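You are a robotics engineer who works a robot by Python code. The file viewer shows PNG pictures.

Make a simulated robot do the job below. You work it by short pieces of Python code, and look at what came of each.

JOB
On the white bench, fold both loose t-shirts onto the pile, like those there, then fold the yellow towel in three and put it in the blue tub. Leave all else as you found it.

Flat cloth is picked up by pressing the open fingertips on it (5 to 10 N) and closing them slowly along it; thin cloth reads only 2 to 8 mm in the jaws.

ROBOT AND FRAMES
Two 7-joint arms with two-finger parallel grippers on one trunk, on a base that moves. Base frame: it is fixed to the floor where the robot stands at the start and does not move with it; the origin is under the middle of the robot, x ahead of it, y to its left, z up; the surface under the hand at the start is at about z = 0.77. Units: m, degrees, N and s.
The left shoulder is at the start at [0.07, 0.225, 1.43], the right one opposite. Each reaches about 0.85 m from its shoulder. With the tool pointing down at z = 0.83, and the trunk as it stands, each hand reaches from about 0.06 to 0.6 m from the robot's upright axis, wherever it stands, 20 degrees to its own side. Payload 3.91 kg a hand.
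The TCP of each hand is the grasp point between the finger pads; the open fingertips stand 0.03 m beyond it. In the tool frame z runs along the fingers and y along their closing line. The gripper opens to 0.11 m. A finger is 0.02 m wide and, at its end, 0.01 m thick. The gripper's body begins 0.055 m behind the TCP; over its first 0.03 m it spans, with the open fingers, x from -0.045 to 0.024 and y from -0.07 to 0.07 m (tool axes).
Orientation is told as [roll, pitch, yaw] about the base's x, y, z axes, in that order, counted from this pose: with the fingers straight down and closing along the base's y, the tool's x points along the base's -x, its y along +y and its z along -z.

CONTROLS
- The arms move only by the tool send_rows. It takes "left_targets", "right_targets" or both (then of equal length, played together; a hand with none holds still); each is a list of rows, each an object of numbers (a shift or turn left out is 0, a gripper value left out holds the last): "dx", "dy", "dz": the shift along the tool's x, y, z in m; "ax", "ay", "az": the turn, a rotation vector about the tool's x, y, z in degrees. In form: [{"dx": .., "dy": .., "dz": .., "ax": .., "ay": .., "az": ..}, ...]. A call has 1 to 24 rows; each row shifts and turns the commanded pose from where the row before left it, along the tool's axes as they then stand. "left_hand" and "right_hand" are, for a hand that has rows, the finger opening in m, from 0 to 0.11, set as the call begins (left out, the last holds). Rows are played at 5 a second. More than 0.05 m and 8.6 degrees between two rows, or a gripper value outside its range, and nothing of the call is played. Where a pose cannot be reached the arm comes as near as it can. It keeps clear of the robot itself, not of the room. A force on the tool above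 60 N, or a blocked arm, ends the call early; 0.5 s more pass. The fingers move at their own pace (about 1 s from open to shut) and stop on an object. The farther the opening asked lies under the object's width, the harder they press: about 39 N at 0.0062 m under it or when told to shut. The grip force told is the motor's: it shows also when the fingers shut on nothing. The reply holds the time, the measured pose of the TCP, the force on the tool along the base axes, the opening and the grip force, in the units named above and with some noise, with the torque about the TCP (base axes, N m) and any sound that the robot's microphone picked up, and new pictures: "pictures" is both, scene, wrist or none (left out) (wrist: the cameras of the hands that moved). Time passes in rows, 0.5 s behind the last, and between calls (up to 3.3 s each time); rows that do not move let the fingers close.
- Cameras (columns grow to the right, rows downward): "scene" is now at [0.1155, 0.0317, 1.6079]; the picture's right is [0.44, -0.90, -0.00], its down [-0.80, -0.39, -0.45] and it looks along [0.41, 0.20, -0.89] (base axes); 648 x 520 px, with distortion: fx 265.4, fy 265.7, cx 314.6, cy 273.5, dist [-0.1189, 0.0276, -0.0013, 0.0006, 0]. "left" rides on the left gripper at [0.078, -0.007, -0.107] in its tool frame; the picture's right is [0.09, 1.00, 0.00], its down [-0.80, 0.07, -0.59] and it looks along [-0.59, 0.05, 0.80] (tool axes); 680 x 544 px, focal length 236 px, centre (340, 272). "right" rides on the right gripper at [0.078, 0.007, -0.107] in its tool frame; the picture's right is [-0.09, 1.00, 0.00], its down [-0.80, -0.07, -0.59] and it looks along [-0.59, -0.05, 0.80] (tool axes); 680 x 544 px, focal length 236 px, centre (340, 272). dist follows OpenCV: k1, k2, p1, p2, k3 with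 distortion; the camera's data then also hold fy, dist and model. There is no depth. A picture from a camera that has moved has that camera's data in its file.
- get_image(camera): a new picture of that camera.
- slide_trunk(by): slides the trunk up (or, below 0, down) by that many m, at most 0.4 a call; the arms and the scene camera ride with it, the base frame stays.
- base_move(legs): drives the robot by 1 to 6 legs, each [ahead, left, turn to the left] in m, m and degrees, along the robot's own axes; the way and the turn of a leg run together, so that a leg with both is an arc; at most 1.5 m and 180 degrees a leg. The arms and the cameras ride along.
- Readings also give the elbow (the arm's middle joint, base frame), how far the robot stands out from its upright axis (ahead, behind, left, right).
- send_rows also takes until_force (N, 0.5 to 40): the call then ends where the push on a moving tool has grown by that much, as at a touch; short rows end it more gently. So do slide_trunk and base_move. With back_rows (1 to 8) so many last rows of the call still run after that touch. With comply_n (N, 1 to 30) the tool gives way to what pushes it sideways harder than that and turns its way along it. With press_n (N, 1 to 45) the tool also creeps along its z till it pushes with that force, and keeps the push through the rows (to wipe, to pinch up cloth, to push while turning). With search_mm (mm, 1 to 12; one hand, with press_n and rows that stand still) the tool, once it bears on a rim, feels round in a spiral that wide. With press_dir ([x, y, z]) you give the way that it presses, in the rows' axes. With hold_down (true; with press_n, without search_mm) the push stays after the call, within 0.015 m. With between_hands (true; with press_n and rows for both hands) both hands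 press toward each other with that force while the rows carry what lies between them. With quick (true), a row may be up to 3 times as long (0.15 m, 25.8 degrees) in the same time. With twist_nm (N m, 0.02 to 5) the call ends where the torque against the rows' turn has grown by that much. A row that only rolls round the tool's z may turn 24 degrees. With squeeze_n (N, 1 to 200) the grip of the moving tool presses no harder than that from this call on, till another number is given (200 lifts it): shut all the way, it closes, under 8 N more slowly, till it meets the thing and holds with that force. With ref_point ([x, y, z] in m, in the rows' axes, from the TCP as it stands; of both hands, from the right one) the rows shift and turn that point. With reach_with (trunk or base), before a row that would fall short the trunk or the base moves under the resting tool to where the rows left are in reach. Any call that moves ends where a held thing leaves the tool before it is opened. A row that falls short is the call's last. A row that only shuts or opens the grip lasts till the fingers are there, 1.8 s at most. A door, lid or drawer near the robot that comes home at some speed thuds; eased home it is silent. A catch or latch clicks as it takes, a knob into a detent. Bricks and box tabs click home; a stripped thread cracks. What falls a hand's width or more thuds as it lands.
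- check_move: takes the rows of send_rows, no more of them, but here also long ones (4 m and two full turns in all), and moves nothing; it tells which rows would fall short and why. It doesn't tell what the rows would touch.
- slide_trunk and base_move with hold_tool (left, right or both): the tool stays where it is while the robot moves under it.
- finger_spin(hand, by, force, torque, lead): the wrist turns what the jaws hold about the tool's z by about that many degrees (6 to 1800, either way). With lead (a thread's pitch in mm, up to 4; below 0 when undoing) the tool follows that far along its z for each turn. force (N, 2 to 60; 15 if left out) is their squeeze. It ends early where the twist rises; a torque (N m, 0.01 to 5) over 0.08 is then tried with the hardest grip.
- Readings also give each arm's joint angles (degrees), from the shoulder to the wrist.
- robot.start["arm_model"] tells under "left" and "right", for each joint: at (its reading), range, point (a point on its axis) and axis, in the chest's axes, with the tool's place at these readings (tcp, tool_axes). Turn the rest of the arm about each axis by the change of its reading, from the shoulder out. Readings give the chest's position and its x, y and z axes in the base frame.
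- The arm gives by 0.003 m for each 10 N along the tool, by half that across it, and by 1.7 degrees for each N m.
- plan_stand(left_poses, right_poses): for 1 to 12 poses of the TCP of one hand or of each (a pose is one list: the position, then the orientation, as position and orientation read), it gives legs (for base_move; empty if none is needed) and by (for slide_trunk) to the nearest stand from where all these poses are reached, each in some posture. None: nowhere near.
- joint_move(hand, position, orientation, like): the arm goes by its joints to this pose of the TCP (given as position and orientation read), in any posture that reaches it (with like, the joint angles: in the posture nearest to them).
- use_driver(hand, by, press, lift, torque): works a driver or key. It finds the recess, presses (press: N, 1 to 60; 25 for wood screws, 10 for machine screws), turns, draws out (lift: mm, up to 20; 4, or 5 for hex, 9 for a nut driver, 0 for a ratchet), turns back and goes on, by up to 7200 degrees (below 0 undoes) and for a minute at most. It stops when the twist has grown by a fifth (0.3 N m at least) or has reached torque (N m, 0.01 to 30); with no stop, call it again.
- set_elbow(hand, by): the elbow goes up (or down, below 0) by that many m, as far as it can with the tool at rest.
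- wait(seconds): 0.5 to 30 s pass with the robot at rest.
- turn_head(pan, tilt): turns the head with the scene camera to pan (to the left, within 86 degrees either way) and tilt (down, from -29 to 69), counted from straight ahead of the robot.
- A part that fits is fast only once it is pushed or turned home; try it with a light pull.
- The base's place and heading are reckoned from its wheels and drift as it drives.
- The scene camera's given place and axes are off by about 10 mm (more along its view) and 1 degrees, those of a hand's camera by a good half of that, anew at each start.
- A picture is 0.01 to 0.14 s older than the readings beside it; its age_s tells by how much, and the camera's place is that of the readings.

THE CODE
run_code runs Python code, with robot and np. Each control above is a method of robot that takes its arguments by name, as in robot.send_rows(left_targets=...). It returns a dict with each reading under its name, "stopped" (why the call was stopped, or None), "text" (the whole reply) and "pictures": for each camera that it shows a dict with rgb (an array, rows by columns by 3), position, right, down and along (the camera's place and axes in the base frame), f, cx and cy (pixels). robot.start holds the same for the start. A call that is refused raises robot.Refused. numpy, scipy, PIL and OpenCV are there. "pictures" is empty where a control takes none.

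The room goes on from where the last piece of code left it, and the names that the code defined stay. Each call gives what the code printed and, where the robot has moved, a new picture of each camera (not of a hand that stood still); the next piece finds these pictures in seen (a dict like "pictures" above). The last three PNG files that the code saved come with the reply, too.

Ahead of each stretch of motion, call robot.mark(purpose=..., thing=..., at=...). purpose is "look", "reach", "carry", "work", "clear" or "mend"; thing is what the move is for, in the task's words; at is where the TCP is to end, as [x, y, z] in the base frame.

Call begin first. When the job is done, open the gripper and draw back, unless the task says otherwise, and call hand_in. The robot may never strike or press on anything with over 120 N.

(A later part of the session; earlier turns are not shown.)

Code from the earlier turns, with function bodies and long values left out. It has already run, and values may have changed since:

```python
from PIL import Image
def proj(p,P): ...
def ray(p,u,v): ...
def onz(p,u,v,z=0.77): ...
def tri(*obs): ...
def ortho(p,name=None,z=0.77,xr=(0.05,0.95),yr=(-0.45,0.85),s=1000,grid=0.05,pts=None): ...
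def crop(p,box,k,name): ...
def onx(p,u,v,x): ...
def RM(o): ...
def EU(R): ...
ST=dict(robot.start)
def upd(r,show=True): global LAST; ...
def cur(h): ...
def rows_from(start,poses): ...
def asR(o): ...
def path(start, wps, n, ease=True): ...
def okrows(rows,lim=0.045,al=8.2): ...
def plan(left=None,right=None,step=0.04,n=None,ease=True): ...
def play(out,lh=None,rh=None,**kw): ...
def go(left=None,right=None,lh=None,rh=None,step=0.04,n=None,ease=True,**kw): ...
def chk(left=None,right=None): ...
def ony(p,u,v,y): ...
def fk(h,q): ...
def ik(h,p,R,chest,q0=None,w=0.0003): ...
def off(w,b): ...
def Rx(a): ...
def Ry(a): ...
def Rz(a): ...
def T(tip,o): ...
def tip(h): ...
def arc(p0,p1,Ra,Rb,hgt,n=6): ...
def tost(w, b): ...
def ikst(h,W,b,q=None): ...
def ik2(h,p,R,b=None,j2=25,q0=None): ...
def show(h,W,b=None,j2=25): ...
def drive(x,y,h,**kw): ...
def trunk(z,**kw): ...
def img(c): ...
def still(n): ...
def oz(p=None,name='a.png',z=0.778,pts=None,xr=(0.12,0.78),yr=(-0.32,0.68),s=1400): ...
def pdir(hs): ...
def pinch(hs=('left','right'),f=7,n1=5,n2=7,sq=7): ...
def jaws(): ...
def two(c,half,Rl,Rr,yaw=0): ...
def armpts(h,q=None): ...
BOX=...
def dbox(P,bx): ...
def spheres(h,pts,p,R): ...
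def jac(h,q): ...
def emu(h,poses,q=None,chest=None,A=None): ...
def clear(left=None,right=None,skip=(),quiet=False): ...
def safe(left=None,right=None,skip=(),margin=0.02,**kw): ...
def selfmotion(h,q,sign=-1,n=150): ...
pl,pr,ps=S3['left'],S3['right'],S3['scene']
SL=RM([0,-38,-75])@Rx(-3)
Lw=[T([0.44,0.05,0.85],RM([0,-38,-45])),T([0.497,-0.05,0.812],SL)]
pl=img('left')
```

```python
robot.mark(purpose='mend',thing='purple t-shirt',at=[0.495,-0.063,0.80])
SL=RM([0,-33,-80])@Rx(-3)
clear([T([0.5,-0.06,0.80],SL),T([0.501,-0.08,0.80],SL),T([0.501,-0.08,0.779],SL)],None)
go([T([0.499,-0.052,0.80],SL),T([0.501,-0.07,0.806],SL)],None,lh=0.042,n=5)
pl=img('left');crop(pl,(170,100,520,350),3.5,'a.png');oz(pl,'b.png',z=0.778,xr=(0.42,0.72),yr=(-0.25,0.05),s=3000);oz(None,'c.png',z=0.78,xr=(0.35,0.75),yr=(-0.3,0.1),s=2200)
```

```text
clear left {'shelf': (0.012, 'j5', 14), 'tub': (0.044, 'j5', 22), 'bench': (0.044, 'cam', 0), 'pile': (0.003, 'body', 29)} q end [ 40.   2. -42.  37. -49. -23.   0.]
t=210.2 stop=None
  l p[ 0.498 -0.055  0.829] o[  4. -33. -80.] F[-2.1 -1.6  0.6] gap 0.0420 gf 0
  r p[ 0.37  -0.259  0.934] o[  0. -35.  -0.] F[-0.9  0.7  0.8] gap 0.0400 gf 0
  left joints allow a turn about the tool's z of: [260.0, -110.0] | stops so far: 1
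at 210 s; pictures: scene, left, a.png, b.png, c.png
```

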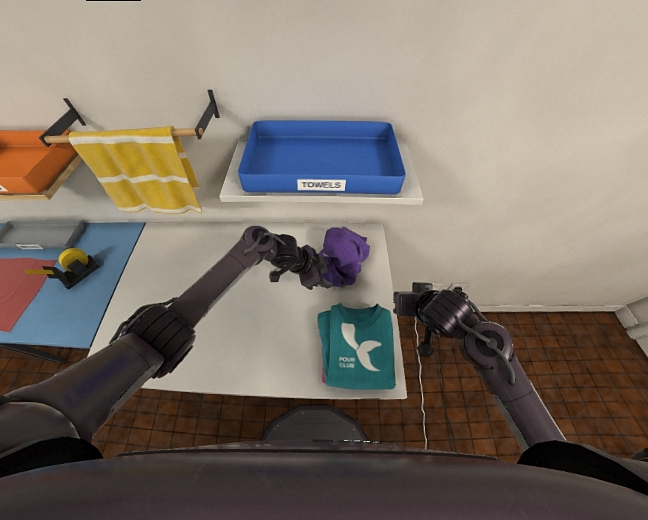

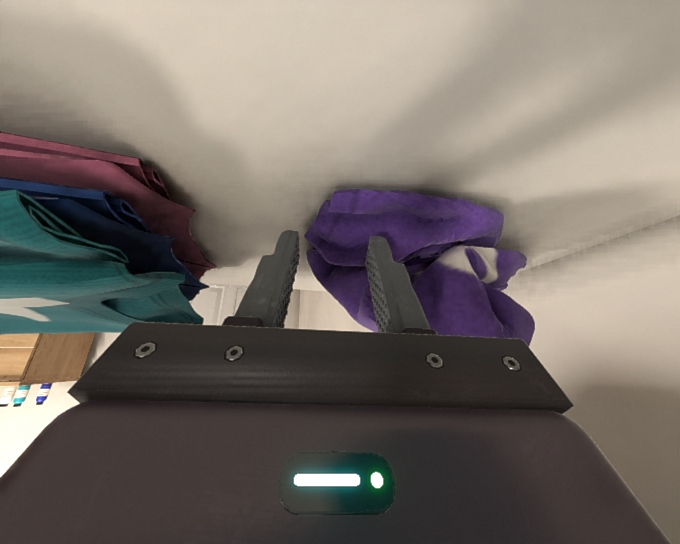

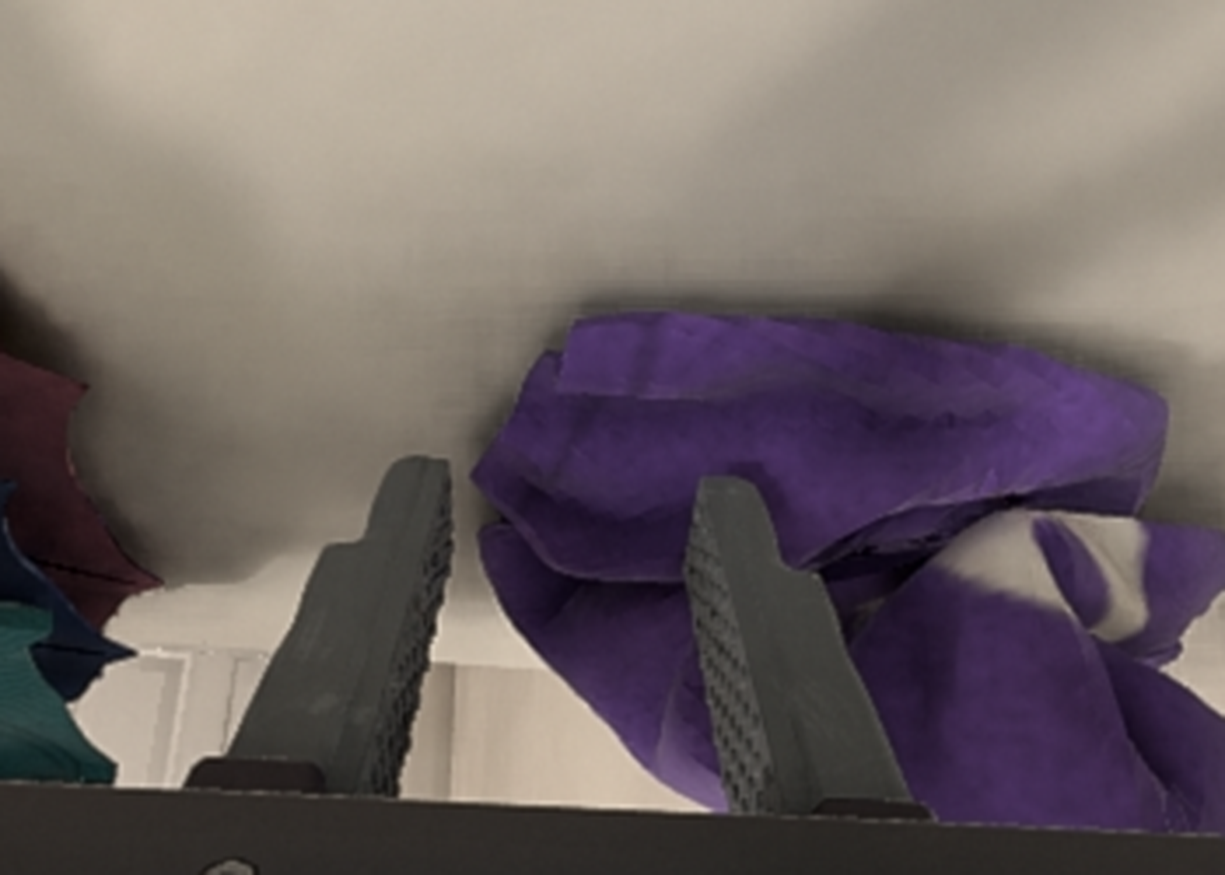

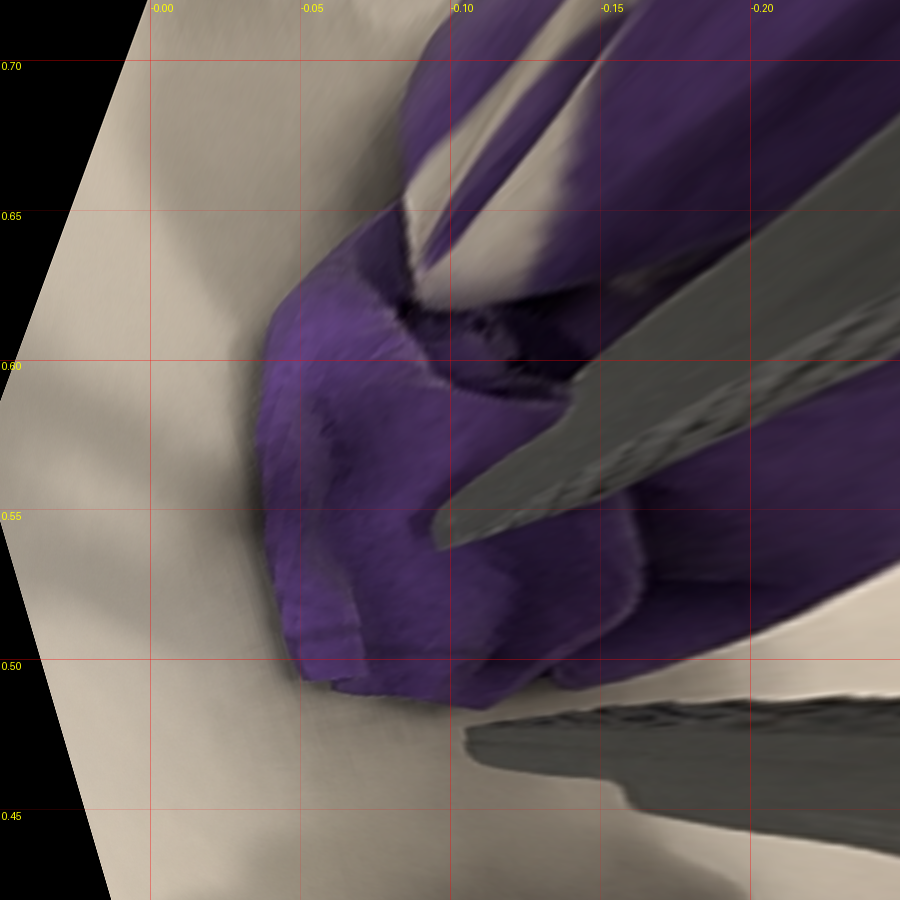

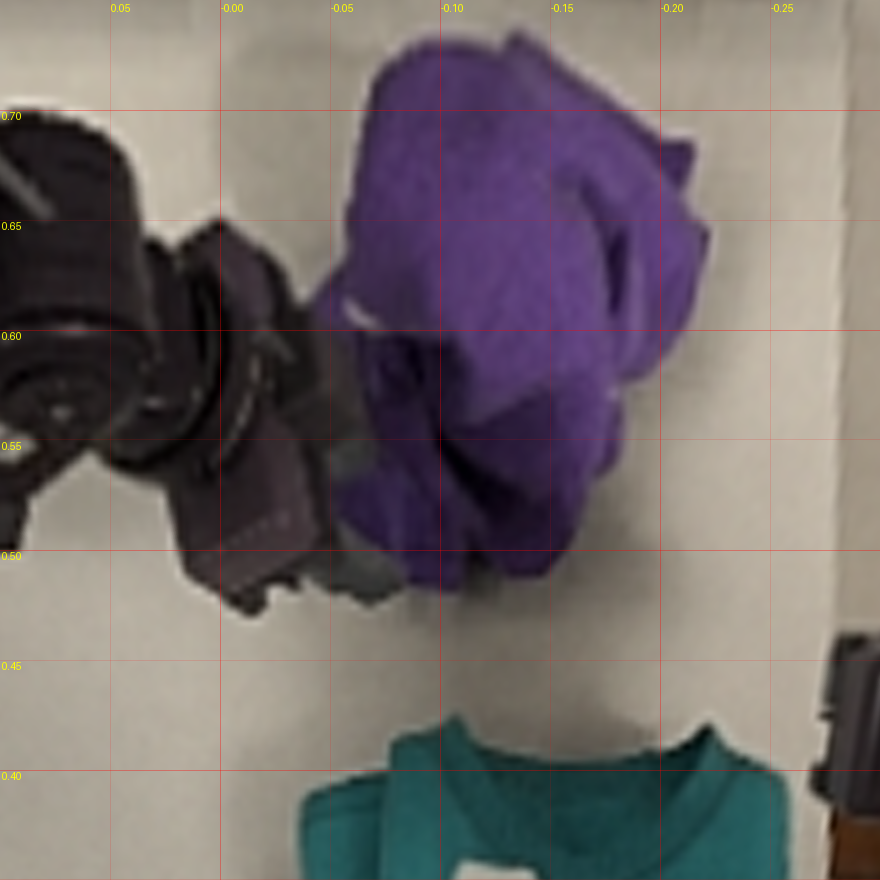

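```python
go([T([0.502,-0.076,0.78],SL)],None,n=4)
pinch(('left',),n1=4,n2=7);crop(img('left'),(170,100,520,350),3.5,'a.png')
```

```text
t=211.5 stop=None
  l p[ 0.498 -0.06   0.805] o[  3. -33. -80.] F[-2.6 -2.3  1.4] gap 0.0420 gf 0
  r p[ 0.37  -0.259  0.934] o[  0. -34.  -0.] F[-0.8  0.7  0.8] gap 0.0400 gf 0
  left joints allow a turn about the tool's z of: [260.0, -120.0] | stops so far: 1
t=212.4 stop=None
  l p[ 0.498 -0.06   0.802] o[  3. -33. -80.] F[-3.8 -0.8  6.4] gap 0.0421 gf 0
  r p[ 0.37  -0.259  0.934] o[  0. -35.  -0.] F[-0.8  0.6  0.7] gap 0.0400 gf 0
  left joints allow a turn about the tool's z of: [260.0, -120.0] | stops so far: 1
  tips [array([ 0.502, -0.076,  0.777])]
t=216.8 stop=None
  l p[ 0.499 -0.06   0.802] o[  3. -34. -80.] F[-3.4  0.7  8. ] gap 0.0036 gf 8
  r p[ 0.369 -0.259  0.934] o[  0. -35.  -0.] F[-0.7  0.6  0.6] gap 0.0400 gf 0
  left joints allow a turn about the tool's z of: [260.0, -120.0] | stops so far: 1
  tips [array([ 0.504, -0.076,  0.778])]
at 217 s; pictures: scene, left, a.png
```

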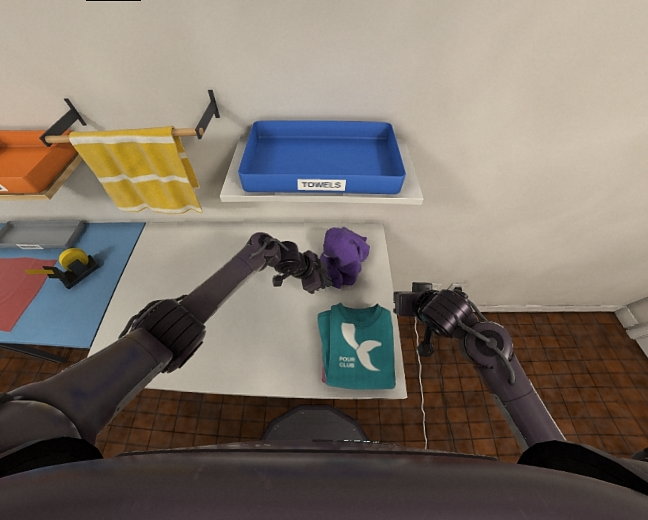

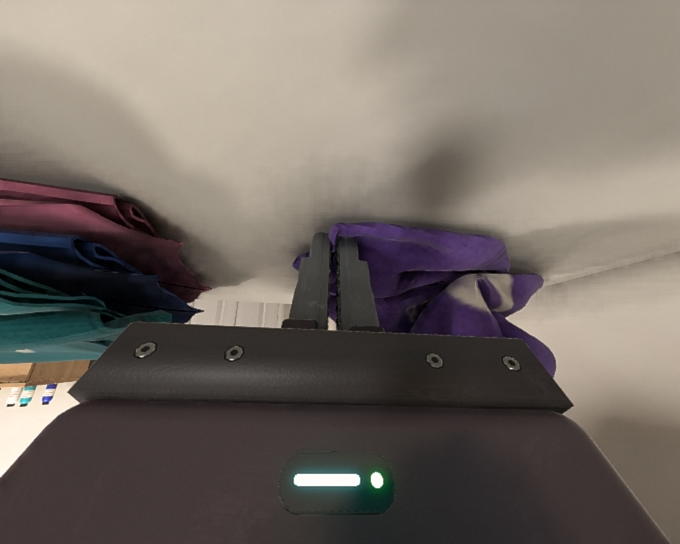

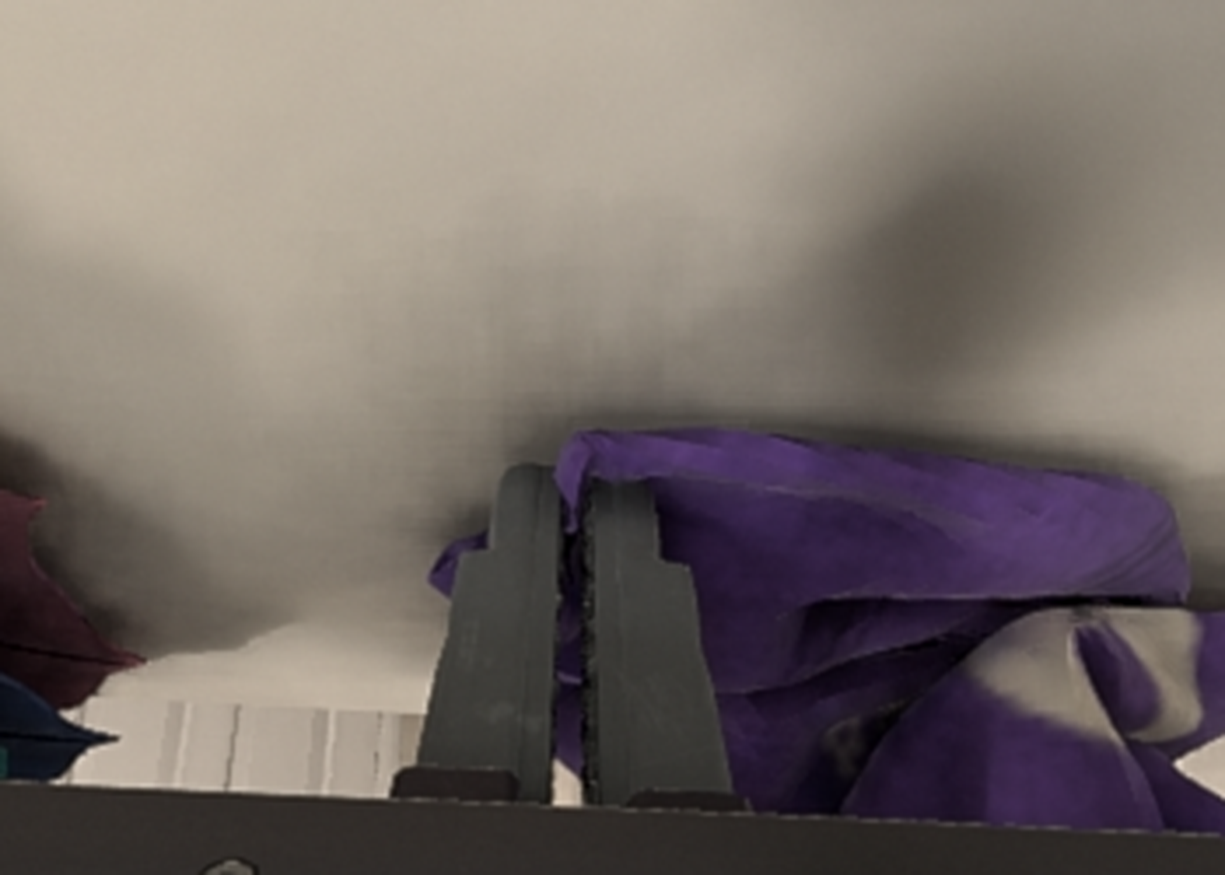

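```python
robot.mark(purpose='carry',thing='purple t-shirt',at=[0.42,0.42,0.87])
Lw=[T([0.495,-0.03,0.795],Ry(-8)@RM([0,-35,-80])),T([0.485,0.12,0.82],Ry(-20)@RM([0,-30,-85]))]
safe(Lw,None,lh=0.0,squeeze_n=30,margin=0.01,step=0.03)
drive(-0.10,0.28,0)
oz()
```

```text
clear left {'shelf': (0.028, 'j5', 0), 'bench': (0.054, 'cam', 0), 'pile': (0.01, 'body', 0)} q end [ 22.  35. -36.  75. -49. -16.  -7.]
t=219.2 stop=None
  l p[0.474 0.136 0.842] o[ 23. -30. -96.] F[-0.7 -3.   1.3] gap 0.0027 gf 39
  r p[ 0.37  -0.258  0.934] o[  0. -34.  -0.] F[-0.6  0.5  0.8] gap 0.0400 gf 0
  left joints allow a turn about the tool's z of: [220.0, -230.0] | stops so far: 1
t=221.9 stop=None
  l p[0.428 0.44  0.842] o[ 23. -30. -96.] F[-1.3 -2.   3.5] gap 0.0027 gf 39
  r p[0.325 0.045 0.934] o[  0. -34.   0.] F[-0.1  0.8  0.6] gap 0.0400 gf 0
  stops so far: 1
  base [-0.1079, 0.2717, 0.0] chest [-0.1034, 0.2744, 1.34]
at 222 s; pictures: scene, right, left, a.png
```

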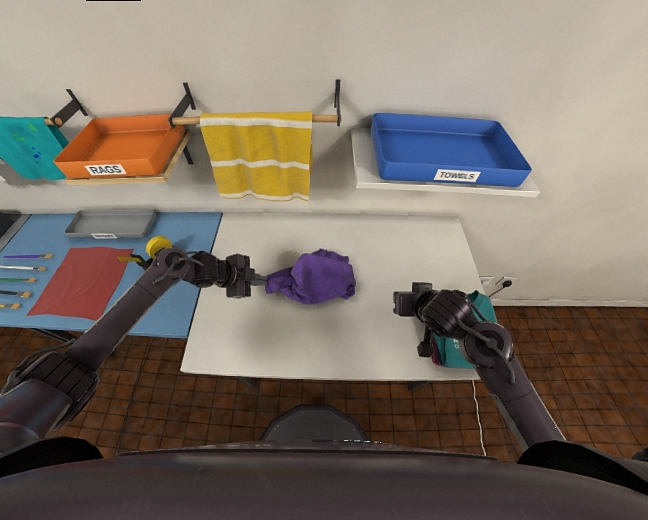

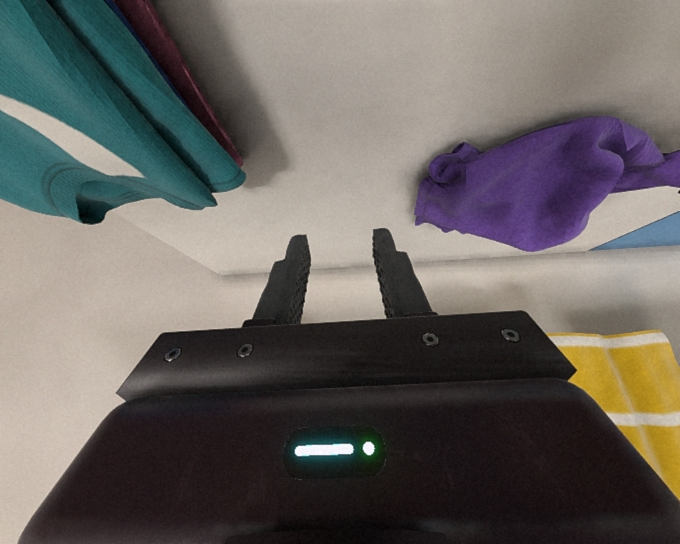

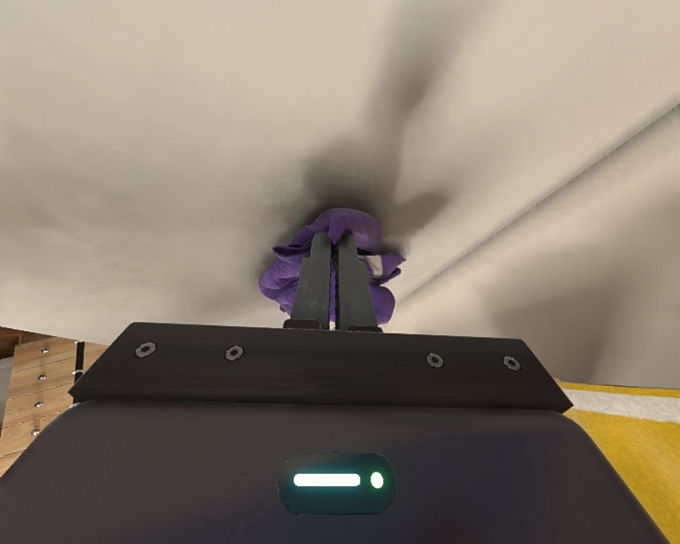

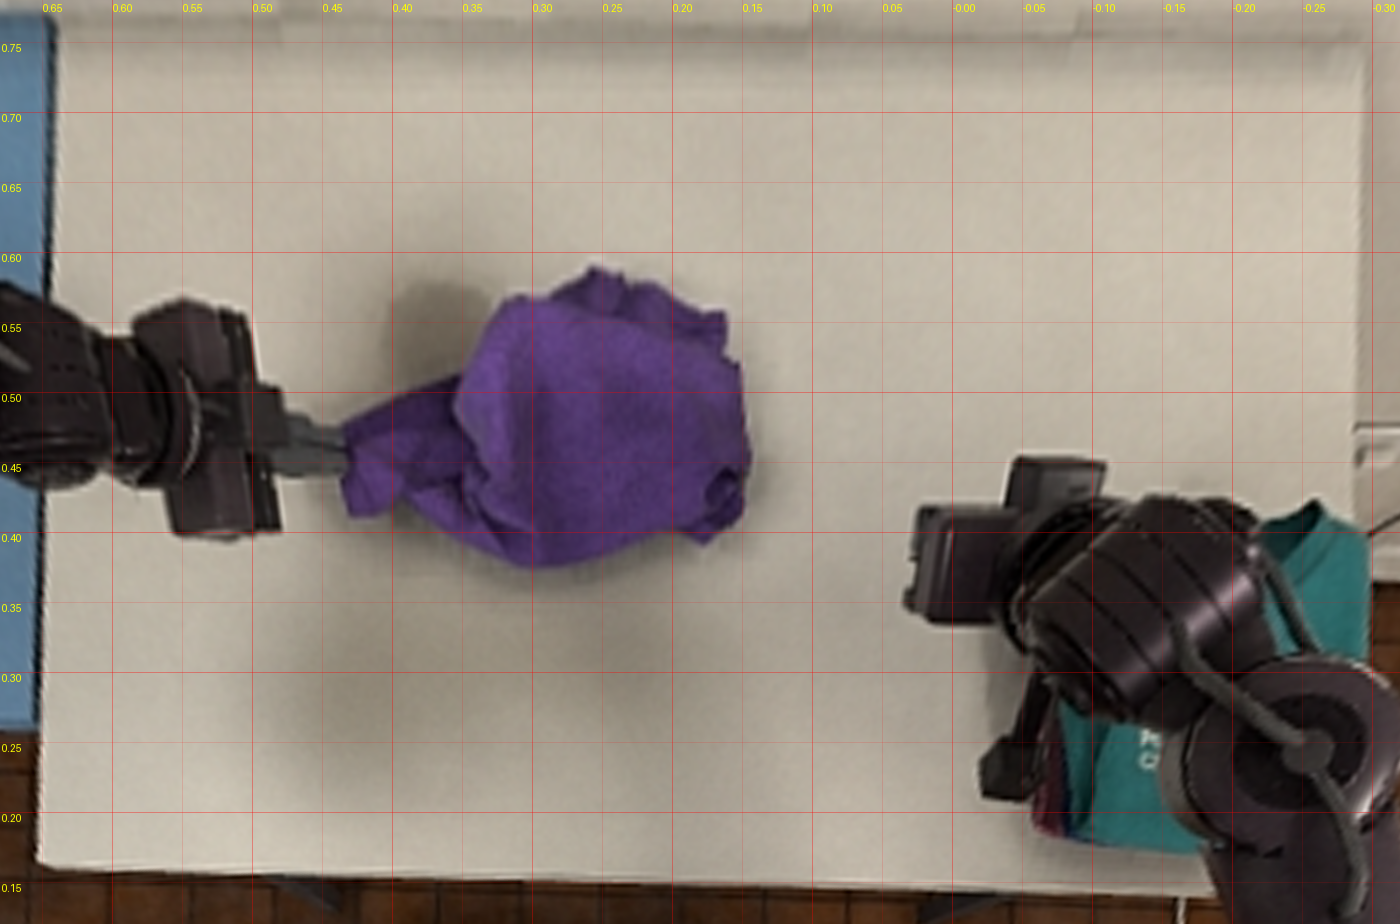

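```python
robot.mark(purpose='work',thing='purple t-shirt',at=[0.35,0.37,1.39])
trunk(1.42)
Lw=[T([0.41,0.38,1.08],RM([10,-50,-70])),T([0.38,0.36,1.38],RM([0,-72,-50]))]
safe(Lw,None)
print(ST['left_joint angles'],ST['left_elbow'])
crop(img('scene'),(200,100,400,340),5,'a.png')
```

```text
t=223.4 stop=None
  l p[0.429 0.439 0.922] o[ 23. -30. -96.] F[-1.6 -2.5  0.6] gap 0.0027 gf 39
  r p[0.325 0.044 1.014] o[  0. -34.   0.] F[0.7 0.6 0. ] gap 0.0400 gf 0
  stops so far: 1
  chest [-0.1032, 0.2733, 1.4197]
 clear left {} q end [ 30.  43.   2. 134. -72. -10.  88.]
t=227.8 stop=None
  l p[0.36  0.381 1.39 ] o[  0. -72. -51.] F[-1.4 -0.9 -0.2] gap 0.0026 gf 39
  r p[0.325 0.045 1.014] o[  0. -35.   0.] F[0.9 0.1 0.9] gap 0.0400 gf 0
  left joints allow a turn about the tool's z of: [270.0, -80.0] | stops so far: 1
[30.6, 46.8, -0.1, 134.8, -68.6, -9.2, 89.0] [0.083, 0.717, 1.253]
at 228 s; pictures: scene, right, left, a.png
```

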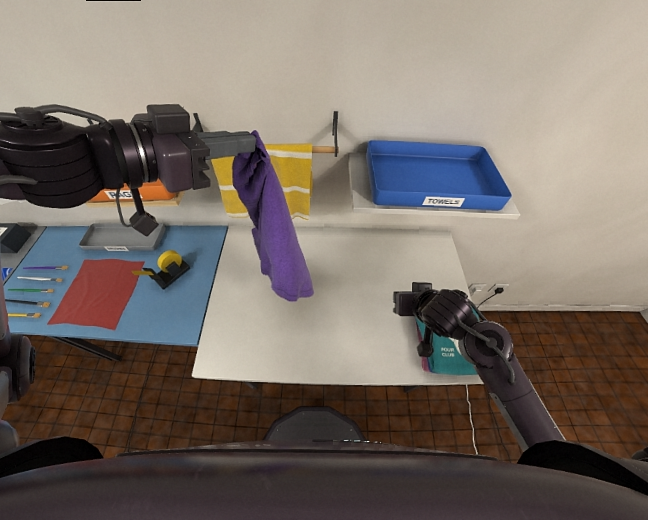

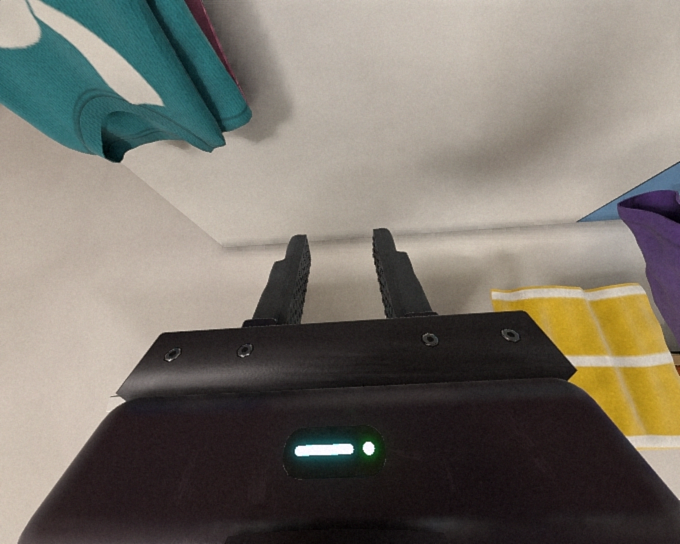

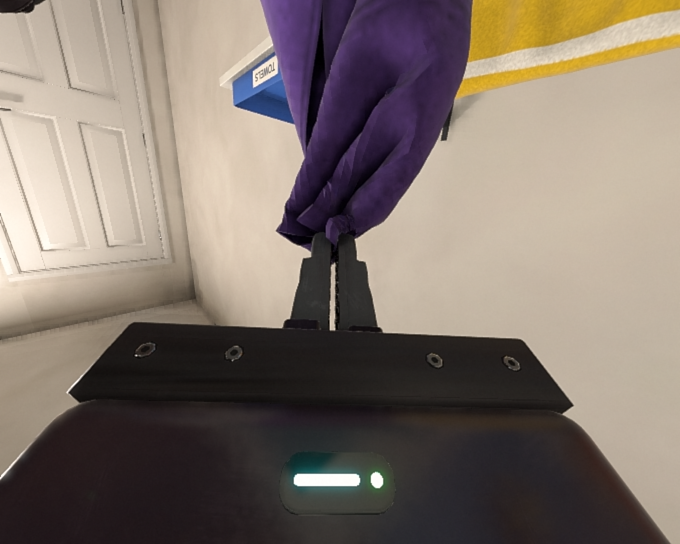

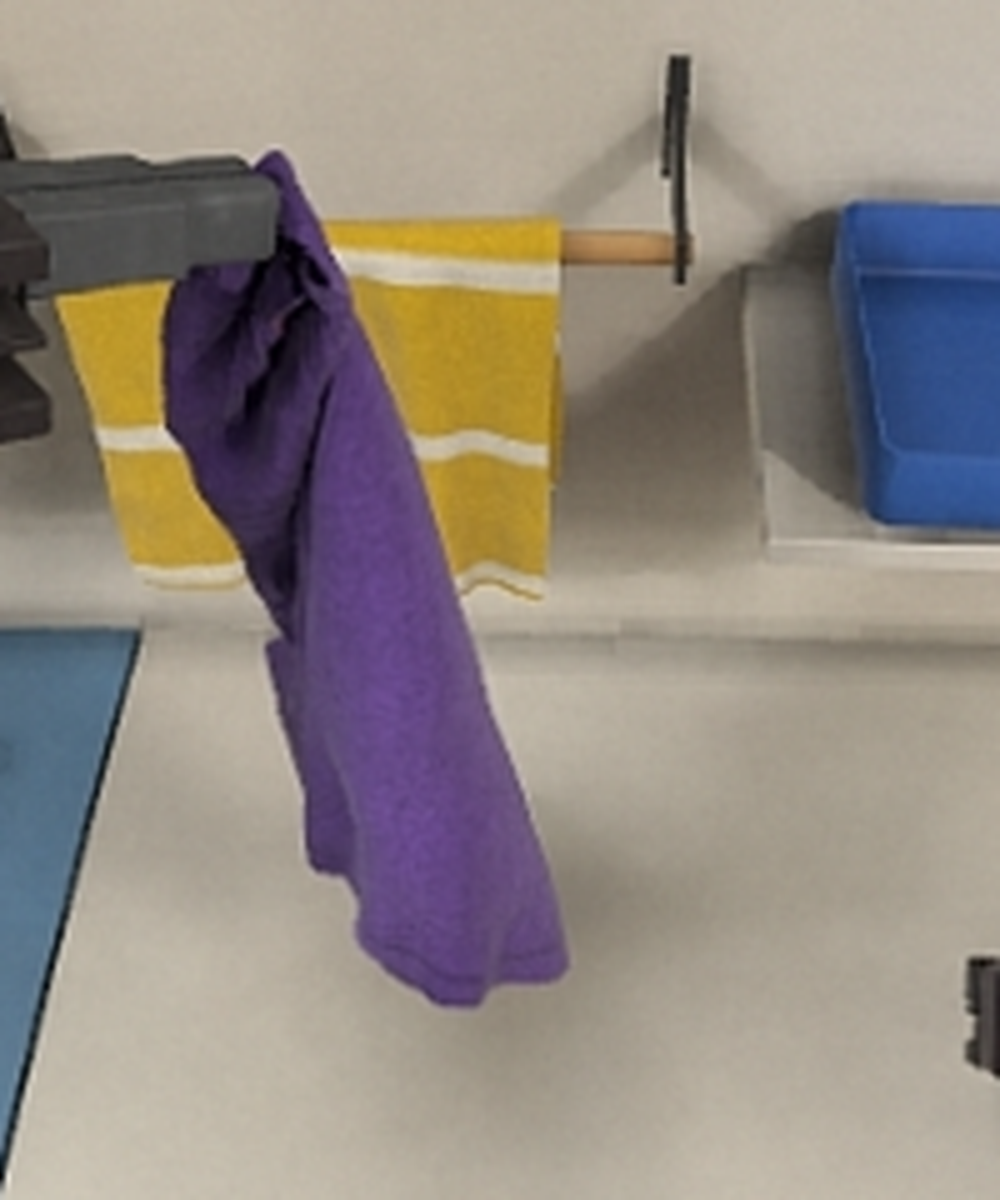

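```python
robot.mark(purpose='reach',thing='purple t-shirt',at=[0.34,0.28,0.95])
safe(None,[T([0.35,0.17,1.03],RM([0,-68,70]))],rh=0.06)
print(ST['right_joint angles'],ST['right_elbow'])
pr=img('right');Image.fromarray(pr['rgb']).rotate(180).crop((170,190,510,544)).resize((1190,1239),Image.LANCZOS).save('a.png')
```

```text
clear right {} q end [ -2.  39. -11.  98. -57.  11.  18.]
t=231.6 stop=None
  l p[0.36  0.381 1.39 ] o[  0. -72. -51.] F[-1.8 -0.5 -0.2] gap 0.0026 gf 39
  r p[0.34  0.144 1.041] o[  0. -68.  70.] F[-2.7 -2.2 -0.6] gap 0.0601 gf 0
  right joints allow a turn about the tool's z of: [160.0, -210.0] | stops so far: 1
[-2.5, 38.8, -10.8, 98.5, -57.4, 10.9, 18.2] [-0.027, -0.137, 1.183]
at 232 s; pictures: scene, right, a.png
```

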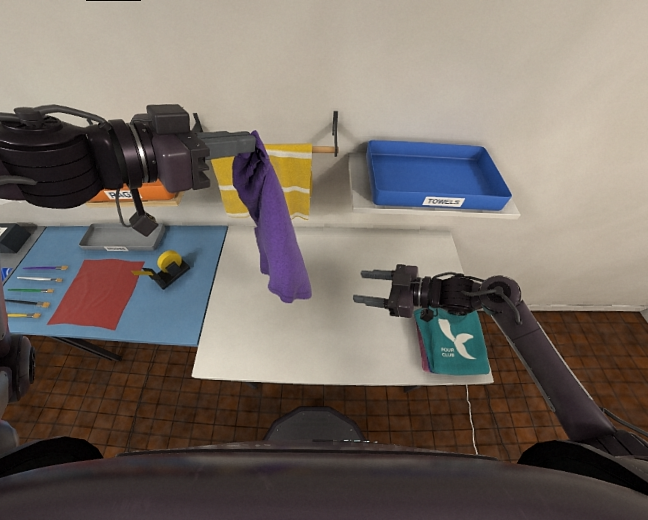

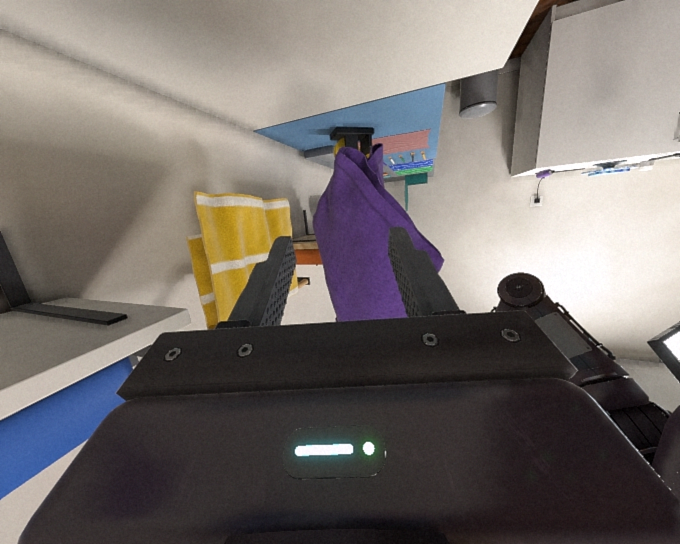

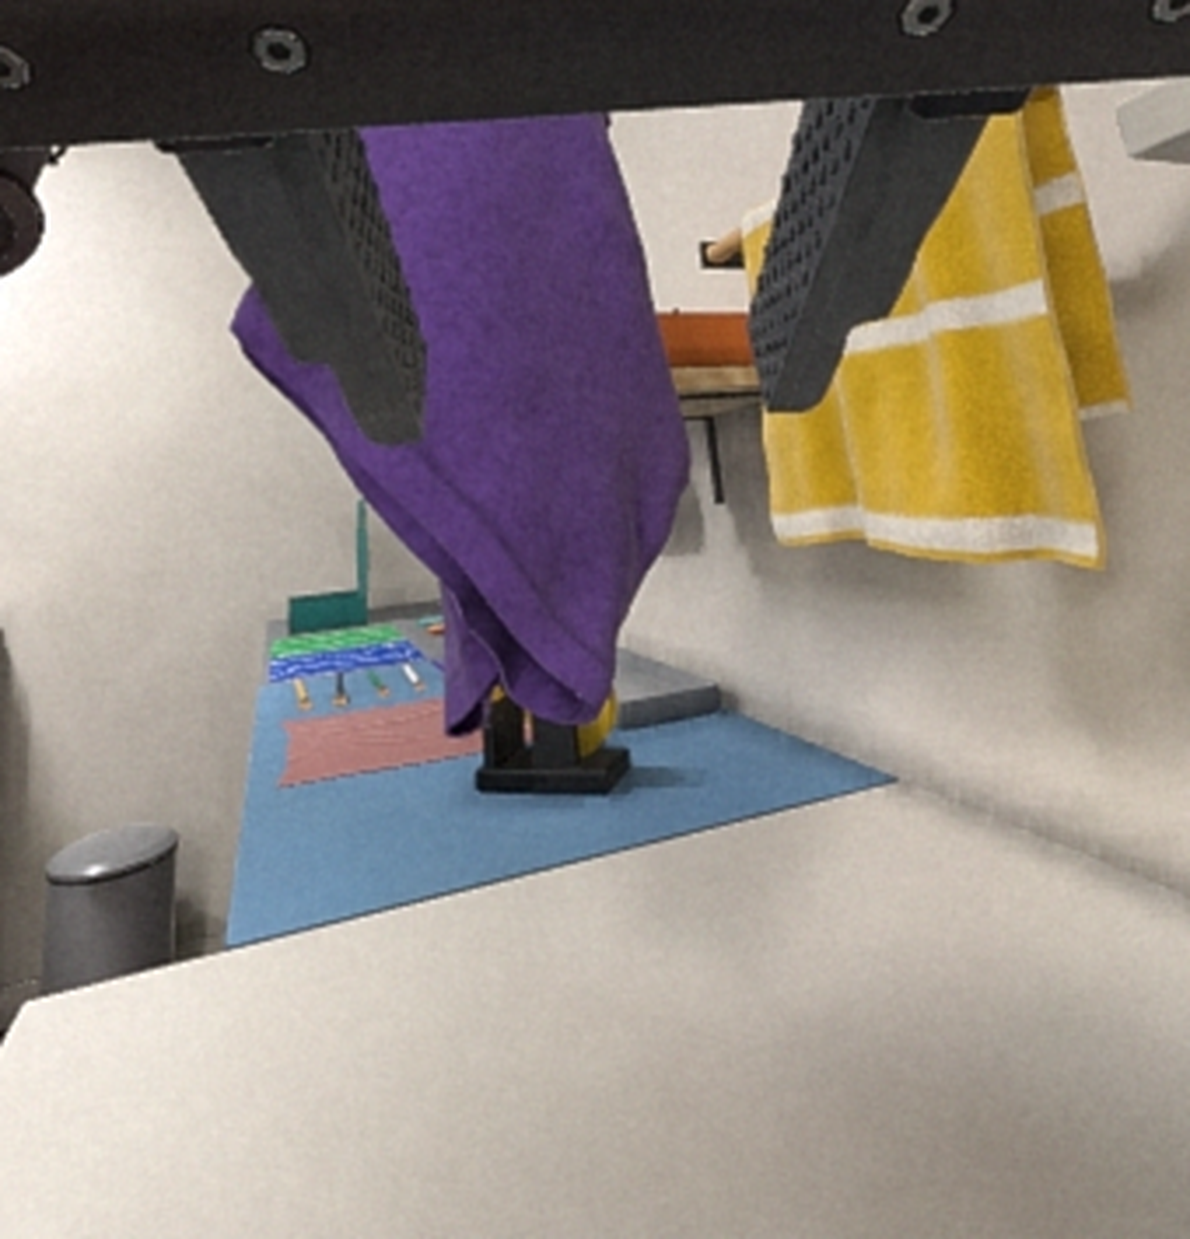

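```python
ps=img('scene');pr=img('right')
crop(ps,(220,120,340,320),6,'a.png');Image.fromarray(pr['rgb']).rotate(180).crop((220,300,380,420)).resize((1280,960),Image.LANCZOS).save('b.png')
for n,(u,v) in dict(A=(443,263),B=(342,148),S2=(381,145)).items():
    o,d=ray(pr,u,v);print(n,[( (o+d*t).round(3),proj(ps,o+d*t).round(0)) for t in(0.25,0.3,0.35,0.4)])
```

```text
A [(array([0.284, 0.268, 1.065]), array([317., 301.])), (array([0.283, 0.317, 1.077]), array([295., 299.])), (array([0.282, 0.366, 1.088]), array([273., 297.])), (array([0.28 , 0.414, 1.099]), array([249., 295.]))]
B [(array([0.374, 0.253, 0.951]), array([322., 290.])), (array([0.391, 0.299, 0.94 ]), array([306., 287.])), (array([0.407, 0.345, 0.928]), array([291., 283.])), (array([0.424, 0.391, 0.916]), array([276., 280.]))]
S2 [(array([0.339, 0.264, 0.952]), array([319., 301.])), (array([0.349, 0.311, 0.941]), array([301., 299.])), (array([0.359, 0.359, 0.93 ]), array([285., 298.])), (array([0.368, 0.407, 0.919]), array([269., 297.]))]
at 232 s; pictures: a.png, b.png
```

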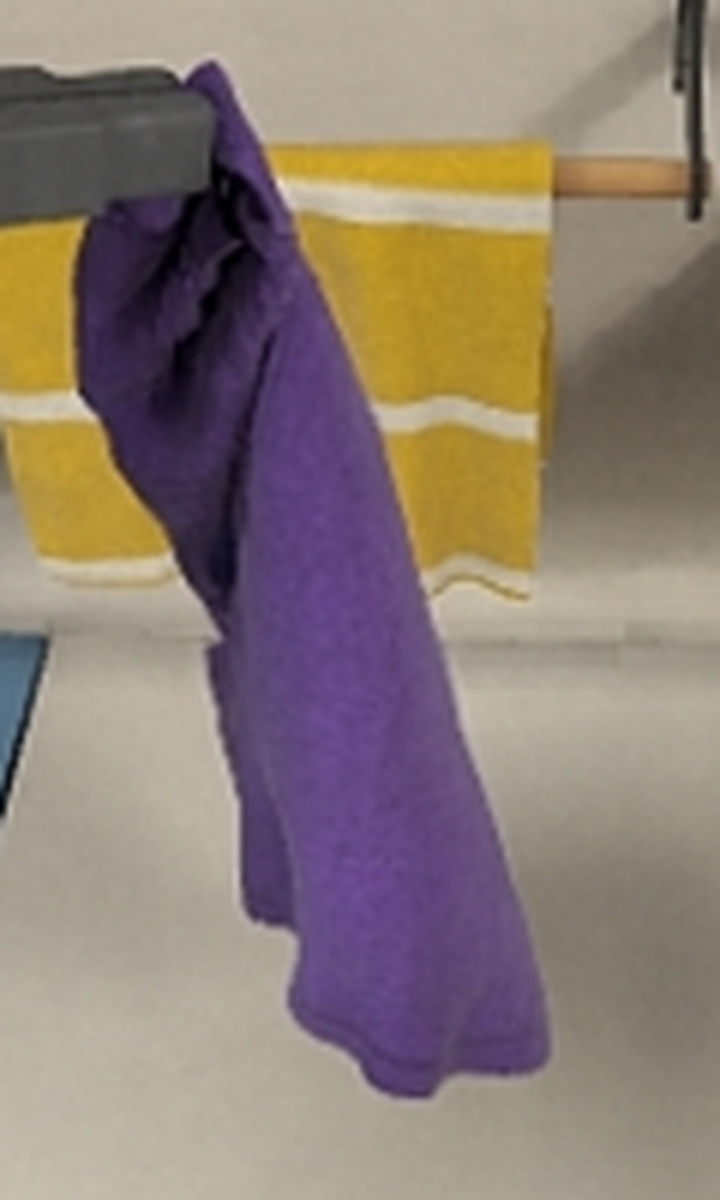

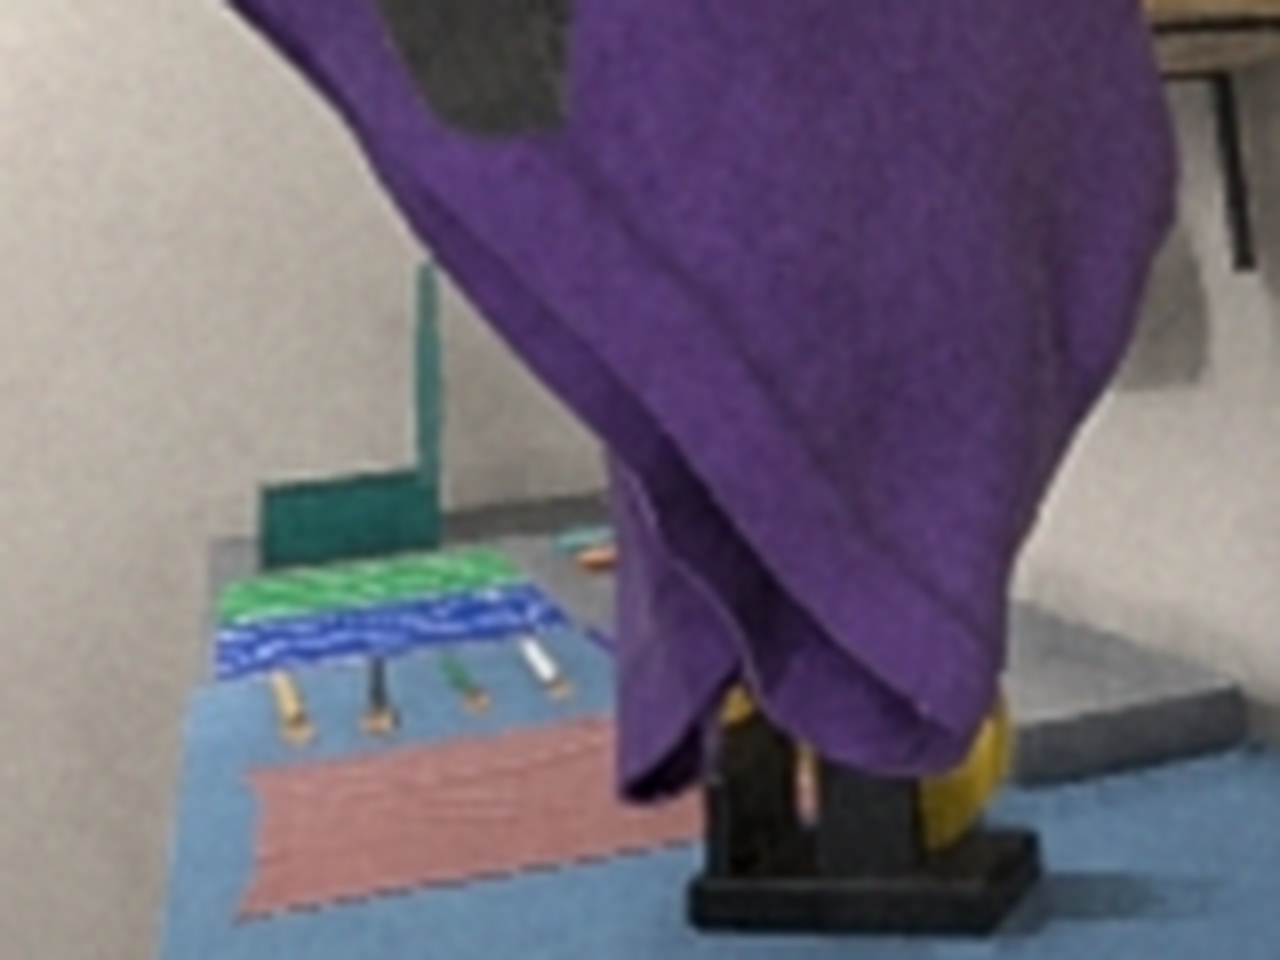

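```python
robot.mark(purpose='look',thing='purple t-shirt',at=[0.38,0.39,1.41])
safe([T([0.40,0.40,1.40],RM([0,-72,35]))],None)
upd(robot.wait(seconds=1.0))
print(ST['left_joint angles'])
ps=img('scene');pr=img('right')
crop(ps,(190,100,350,320),5,'a.png');Image.fromarray(pr['rgb']).rotate(180).crop((200,200,460,440)).resize((1040,960),Image.LANCZOS).save('b.png')
```

```text
clear left {} q end [ 149.   -7. -119.  123.  -84.  -11.  172.]
NOT PLAYED left hand would fall short: row 7, 8, 9, 10, 11, 12 (row 7: joint 5, 7 at its end (1 is at the shoulder); short by 0.002 m and 7.0 degrees; the last pose is in reach with the trunk moved by -0.05 m; with reach_with the robot looks for a place from which the rows are in reach) 0.284
Traceback (most recent call last):
  File "code76", line 3, in <module>
    safe([T([0.40,0.40,1.40],RM([0,-72,35]))],None)
    ~~~~^^^^^^^^^^^^^^^^^^^^^^^^^^^^^^^^^^^^^^^^^^^
  File "code44", line 65, in safe
    print('NOT PLAYED',t,c);raise RuntimeError('not played')
                            ^^^^^^^^^^^^^^^^^^^^^^^^^^^^^^^^
RuntimeError: not played
at 232 s; pictures: scene
```

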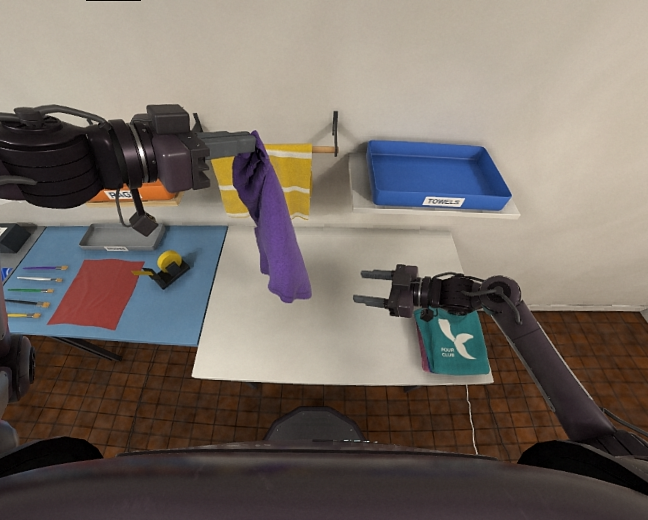

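```python
for tp,o in[([0.42,0.40,1.31],[0,-72,20]),([0.42,0.40,1.31],[0,-50,30]),([0.44,0.33,1.31],[0,-60,10]),([0.42,0.45,1.30],[0,-40,35]),([0.42,0.40,1.31],[0,-72,0])]:
    w=[T(tp,RM(o))];print(tp,o);chk(path(cur('left'),w,8,False),None);clear(w,None)
```

```text
[0.42, 0.4, 1.31] [0, -72, 20]
left hand would fall short: row 6, 7, 8 (row 6: joint 5, 7 at its end (1 is at the shoulder); short by 0.009 m and 9.0 degrees; another posture of the arm reaches the last pose; with reach_with the robot looks for a place from which the rows are in reach)
 clear left {} q end [  66.    0. -126.  144.  -84.  -78.  168.]
[0.42, 0.4, 1.31] [0, -50, 30]
left hand would fall short: row 5, 6, 7, 8 (row 5: joint 5, 7 at its end (1 is at the shoulder); short by 0.004 m and 6.0 degrees; another posture of the arm reaches the last pose; with reach_with the robot looks for a place from which the rows are in reach)
 clear left {} q end [ 129.   13. -110.  117.  -84.  -16.  172.]
[0.44, 0.33, 1.31] [0, -60, 10]
left hand would fall short: row 6, 7, 8 (row 6: joint 5, 7 at its end (1 is at the shoulder); short by 0.005 m and 3.0 degrees; another posture of the arm reaches the last pose; with reach_with the robot looks for a place from which the rows are in reach)
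 clear left {} q end [ 118.   13. -103.  117.  -84.  -37.  172.]
[0.42, 0.45, 1.3] [0, -40, 35]
left hand would fall short: row 5, 6, 7, 8 (row 5: joint 5, 7 at its end (1 is at the shoulder); short by 0.004 m and 4.0 degrees; another posture of the arm reaches the last pose; with reach_with the robot looks for a place from which the rows are in reach)
 clear left {} q end [ 128.   25. -110.  115.  -84.   -9.  172.]
[0.42, 0.4, 1.31] [0, -72, 0]
every row is in reach
 clear left {} q end [ 35.  42. -33. 139. -52. -82. 103.]
at 232 s; pictures: scene
```

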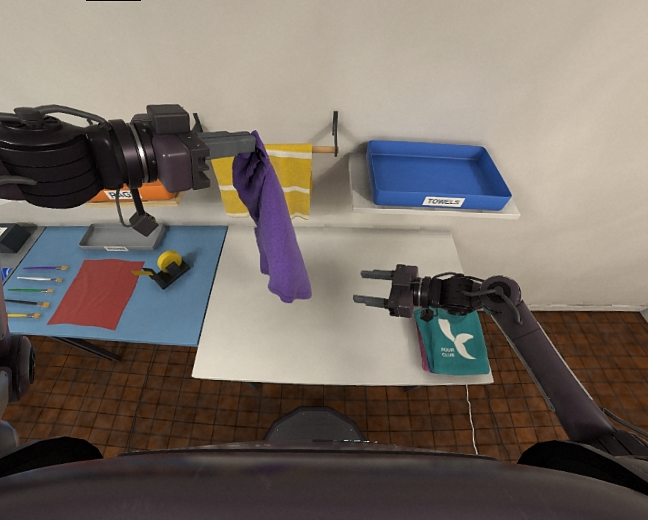

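```python
robot.mark(purpose='reach',thing='purple t-shirt',at=[0.34,0.36,0.95])
PR1=img('right')
GS=RM([0,-72,25])
Rw=[T([0.31,0.22,0.97],RM([0,-70,50])),T([0.285,0.33,0.945],GS)]
safe(None,Rw,rh=0.055)
print(ST['right_joint angles'],ST['right_elbow'])
pr=img('right');Image.fromarray(pr['rgb']).rotate(180).crop((200,200,480,440)).resize((1120,960),Image.LANCZOS).save('b.png')
```

```text
clear right {} q end [-34.  -4. -28.  97.   2.   5. -19.]
t=234.2 stop=None
  l p[0.36  0.382 1.39 ] o[  0. -72. -51.] F[-1.7  0.3  3.1] gap 0.0026 gf 39
  r p[0.26  0.318 0.954] o[ -1. -72.  26.] F[-2.3 -0.4 -0.1] gap 0.0551 gf 0
  right joints allow a turn about the tool's z of: [10.0, -220.0] | stops so far: 1
[-34.3, -3.9, -27.9, 97.2, 3.2, 4.9, -18.2] [-0.19, 0.078, 1.163]
at 235 s; pictures: scene, right, b.png
```

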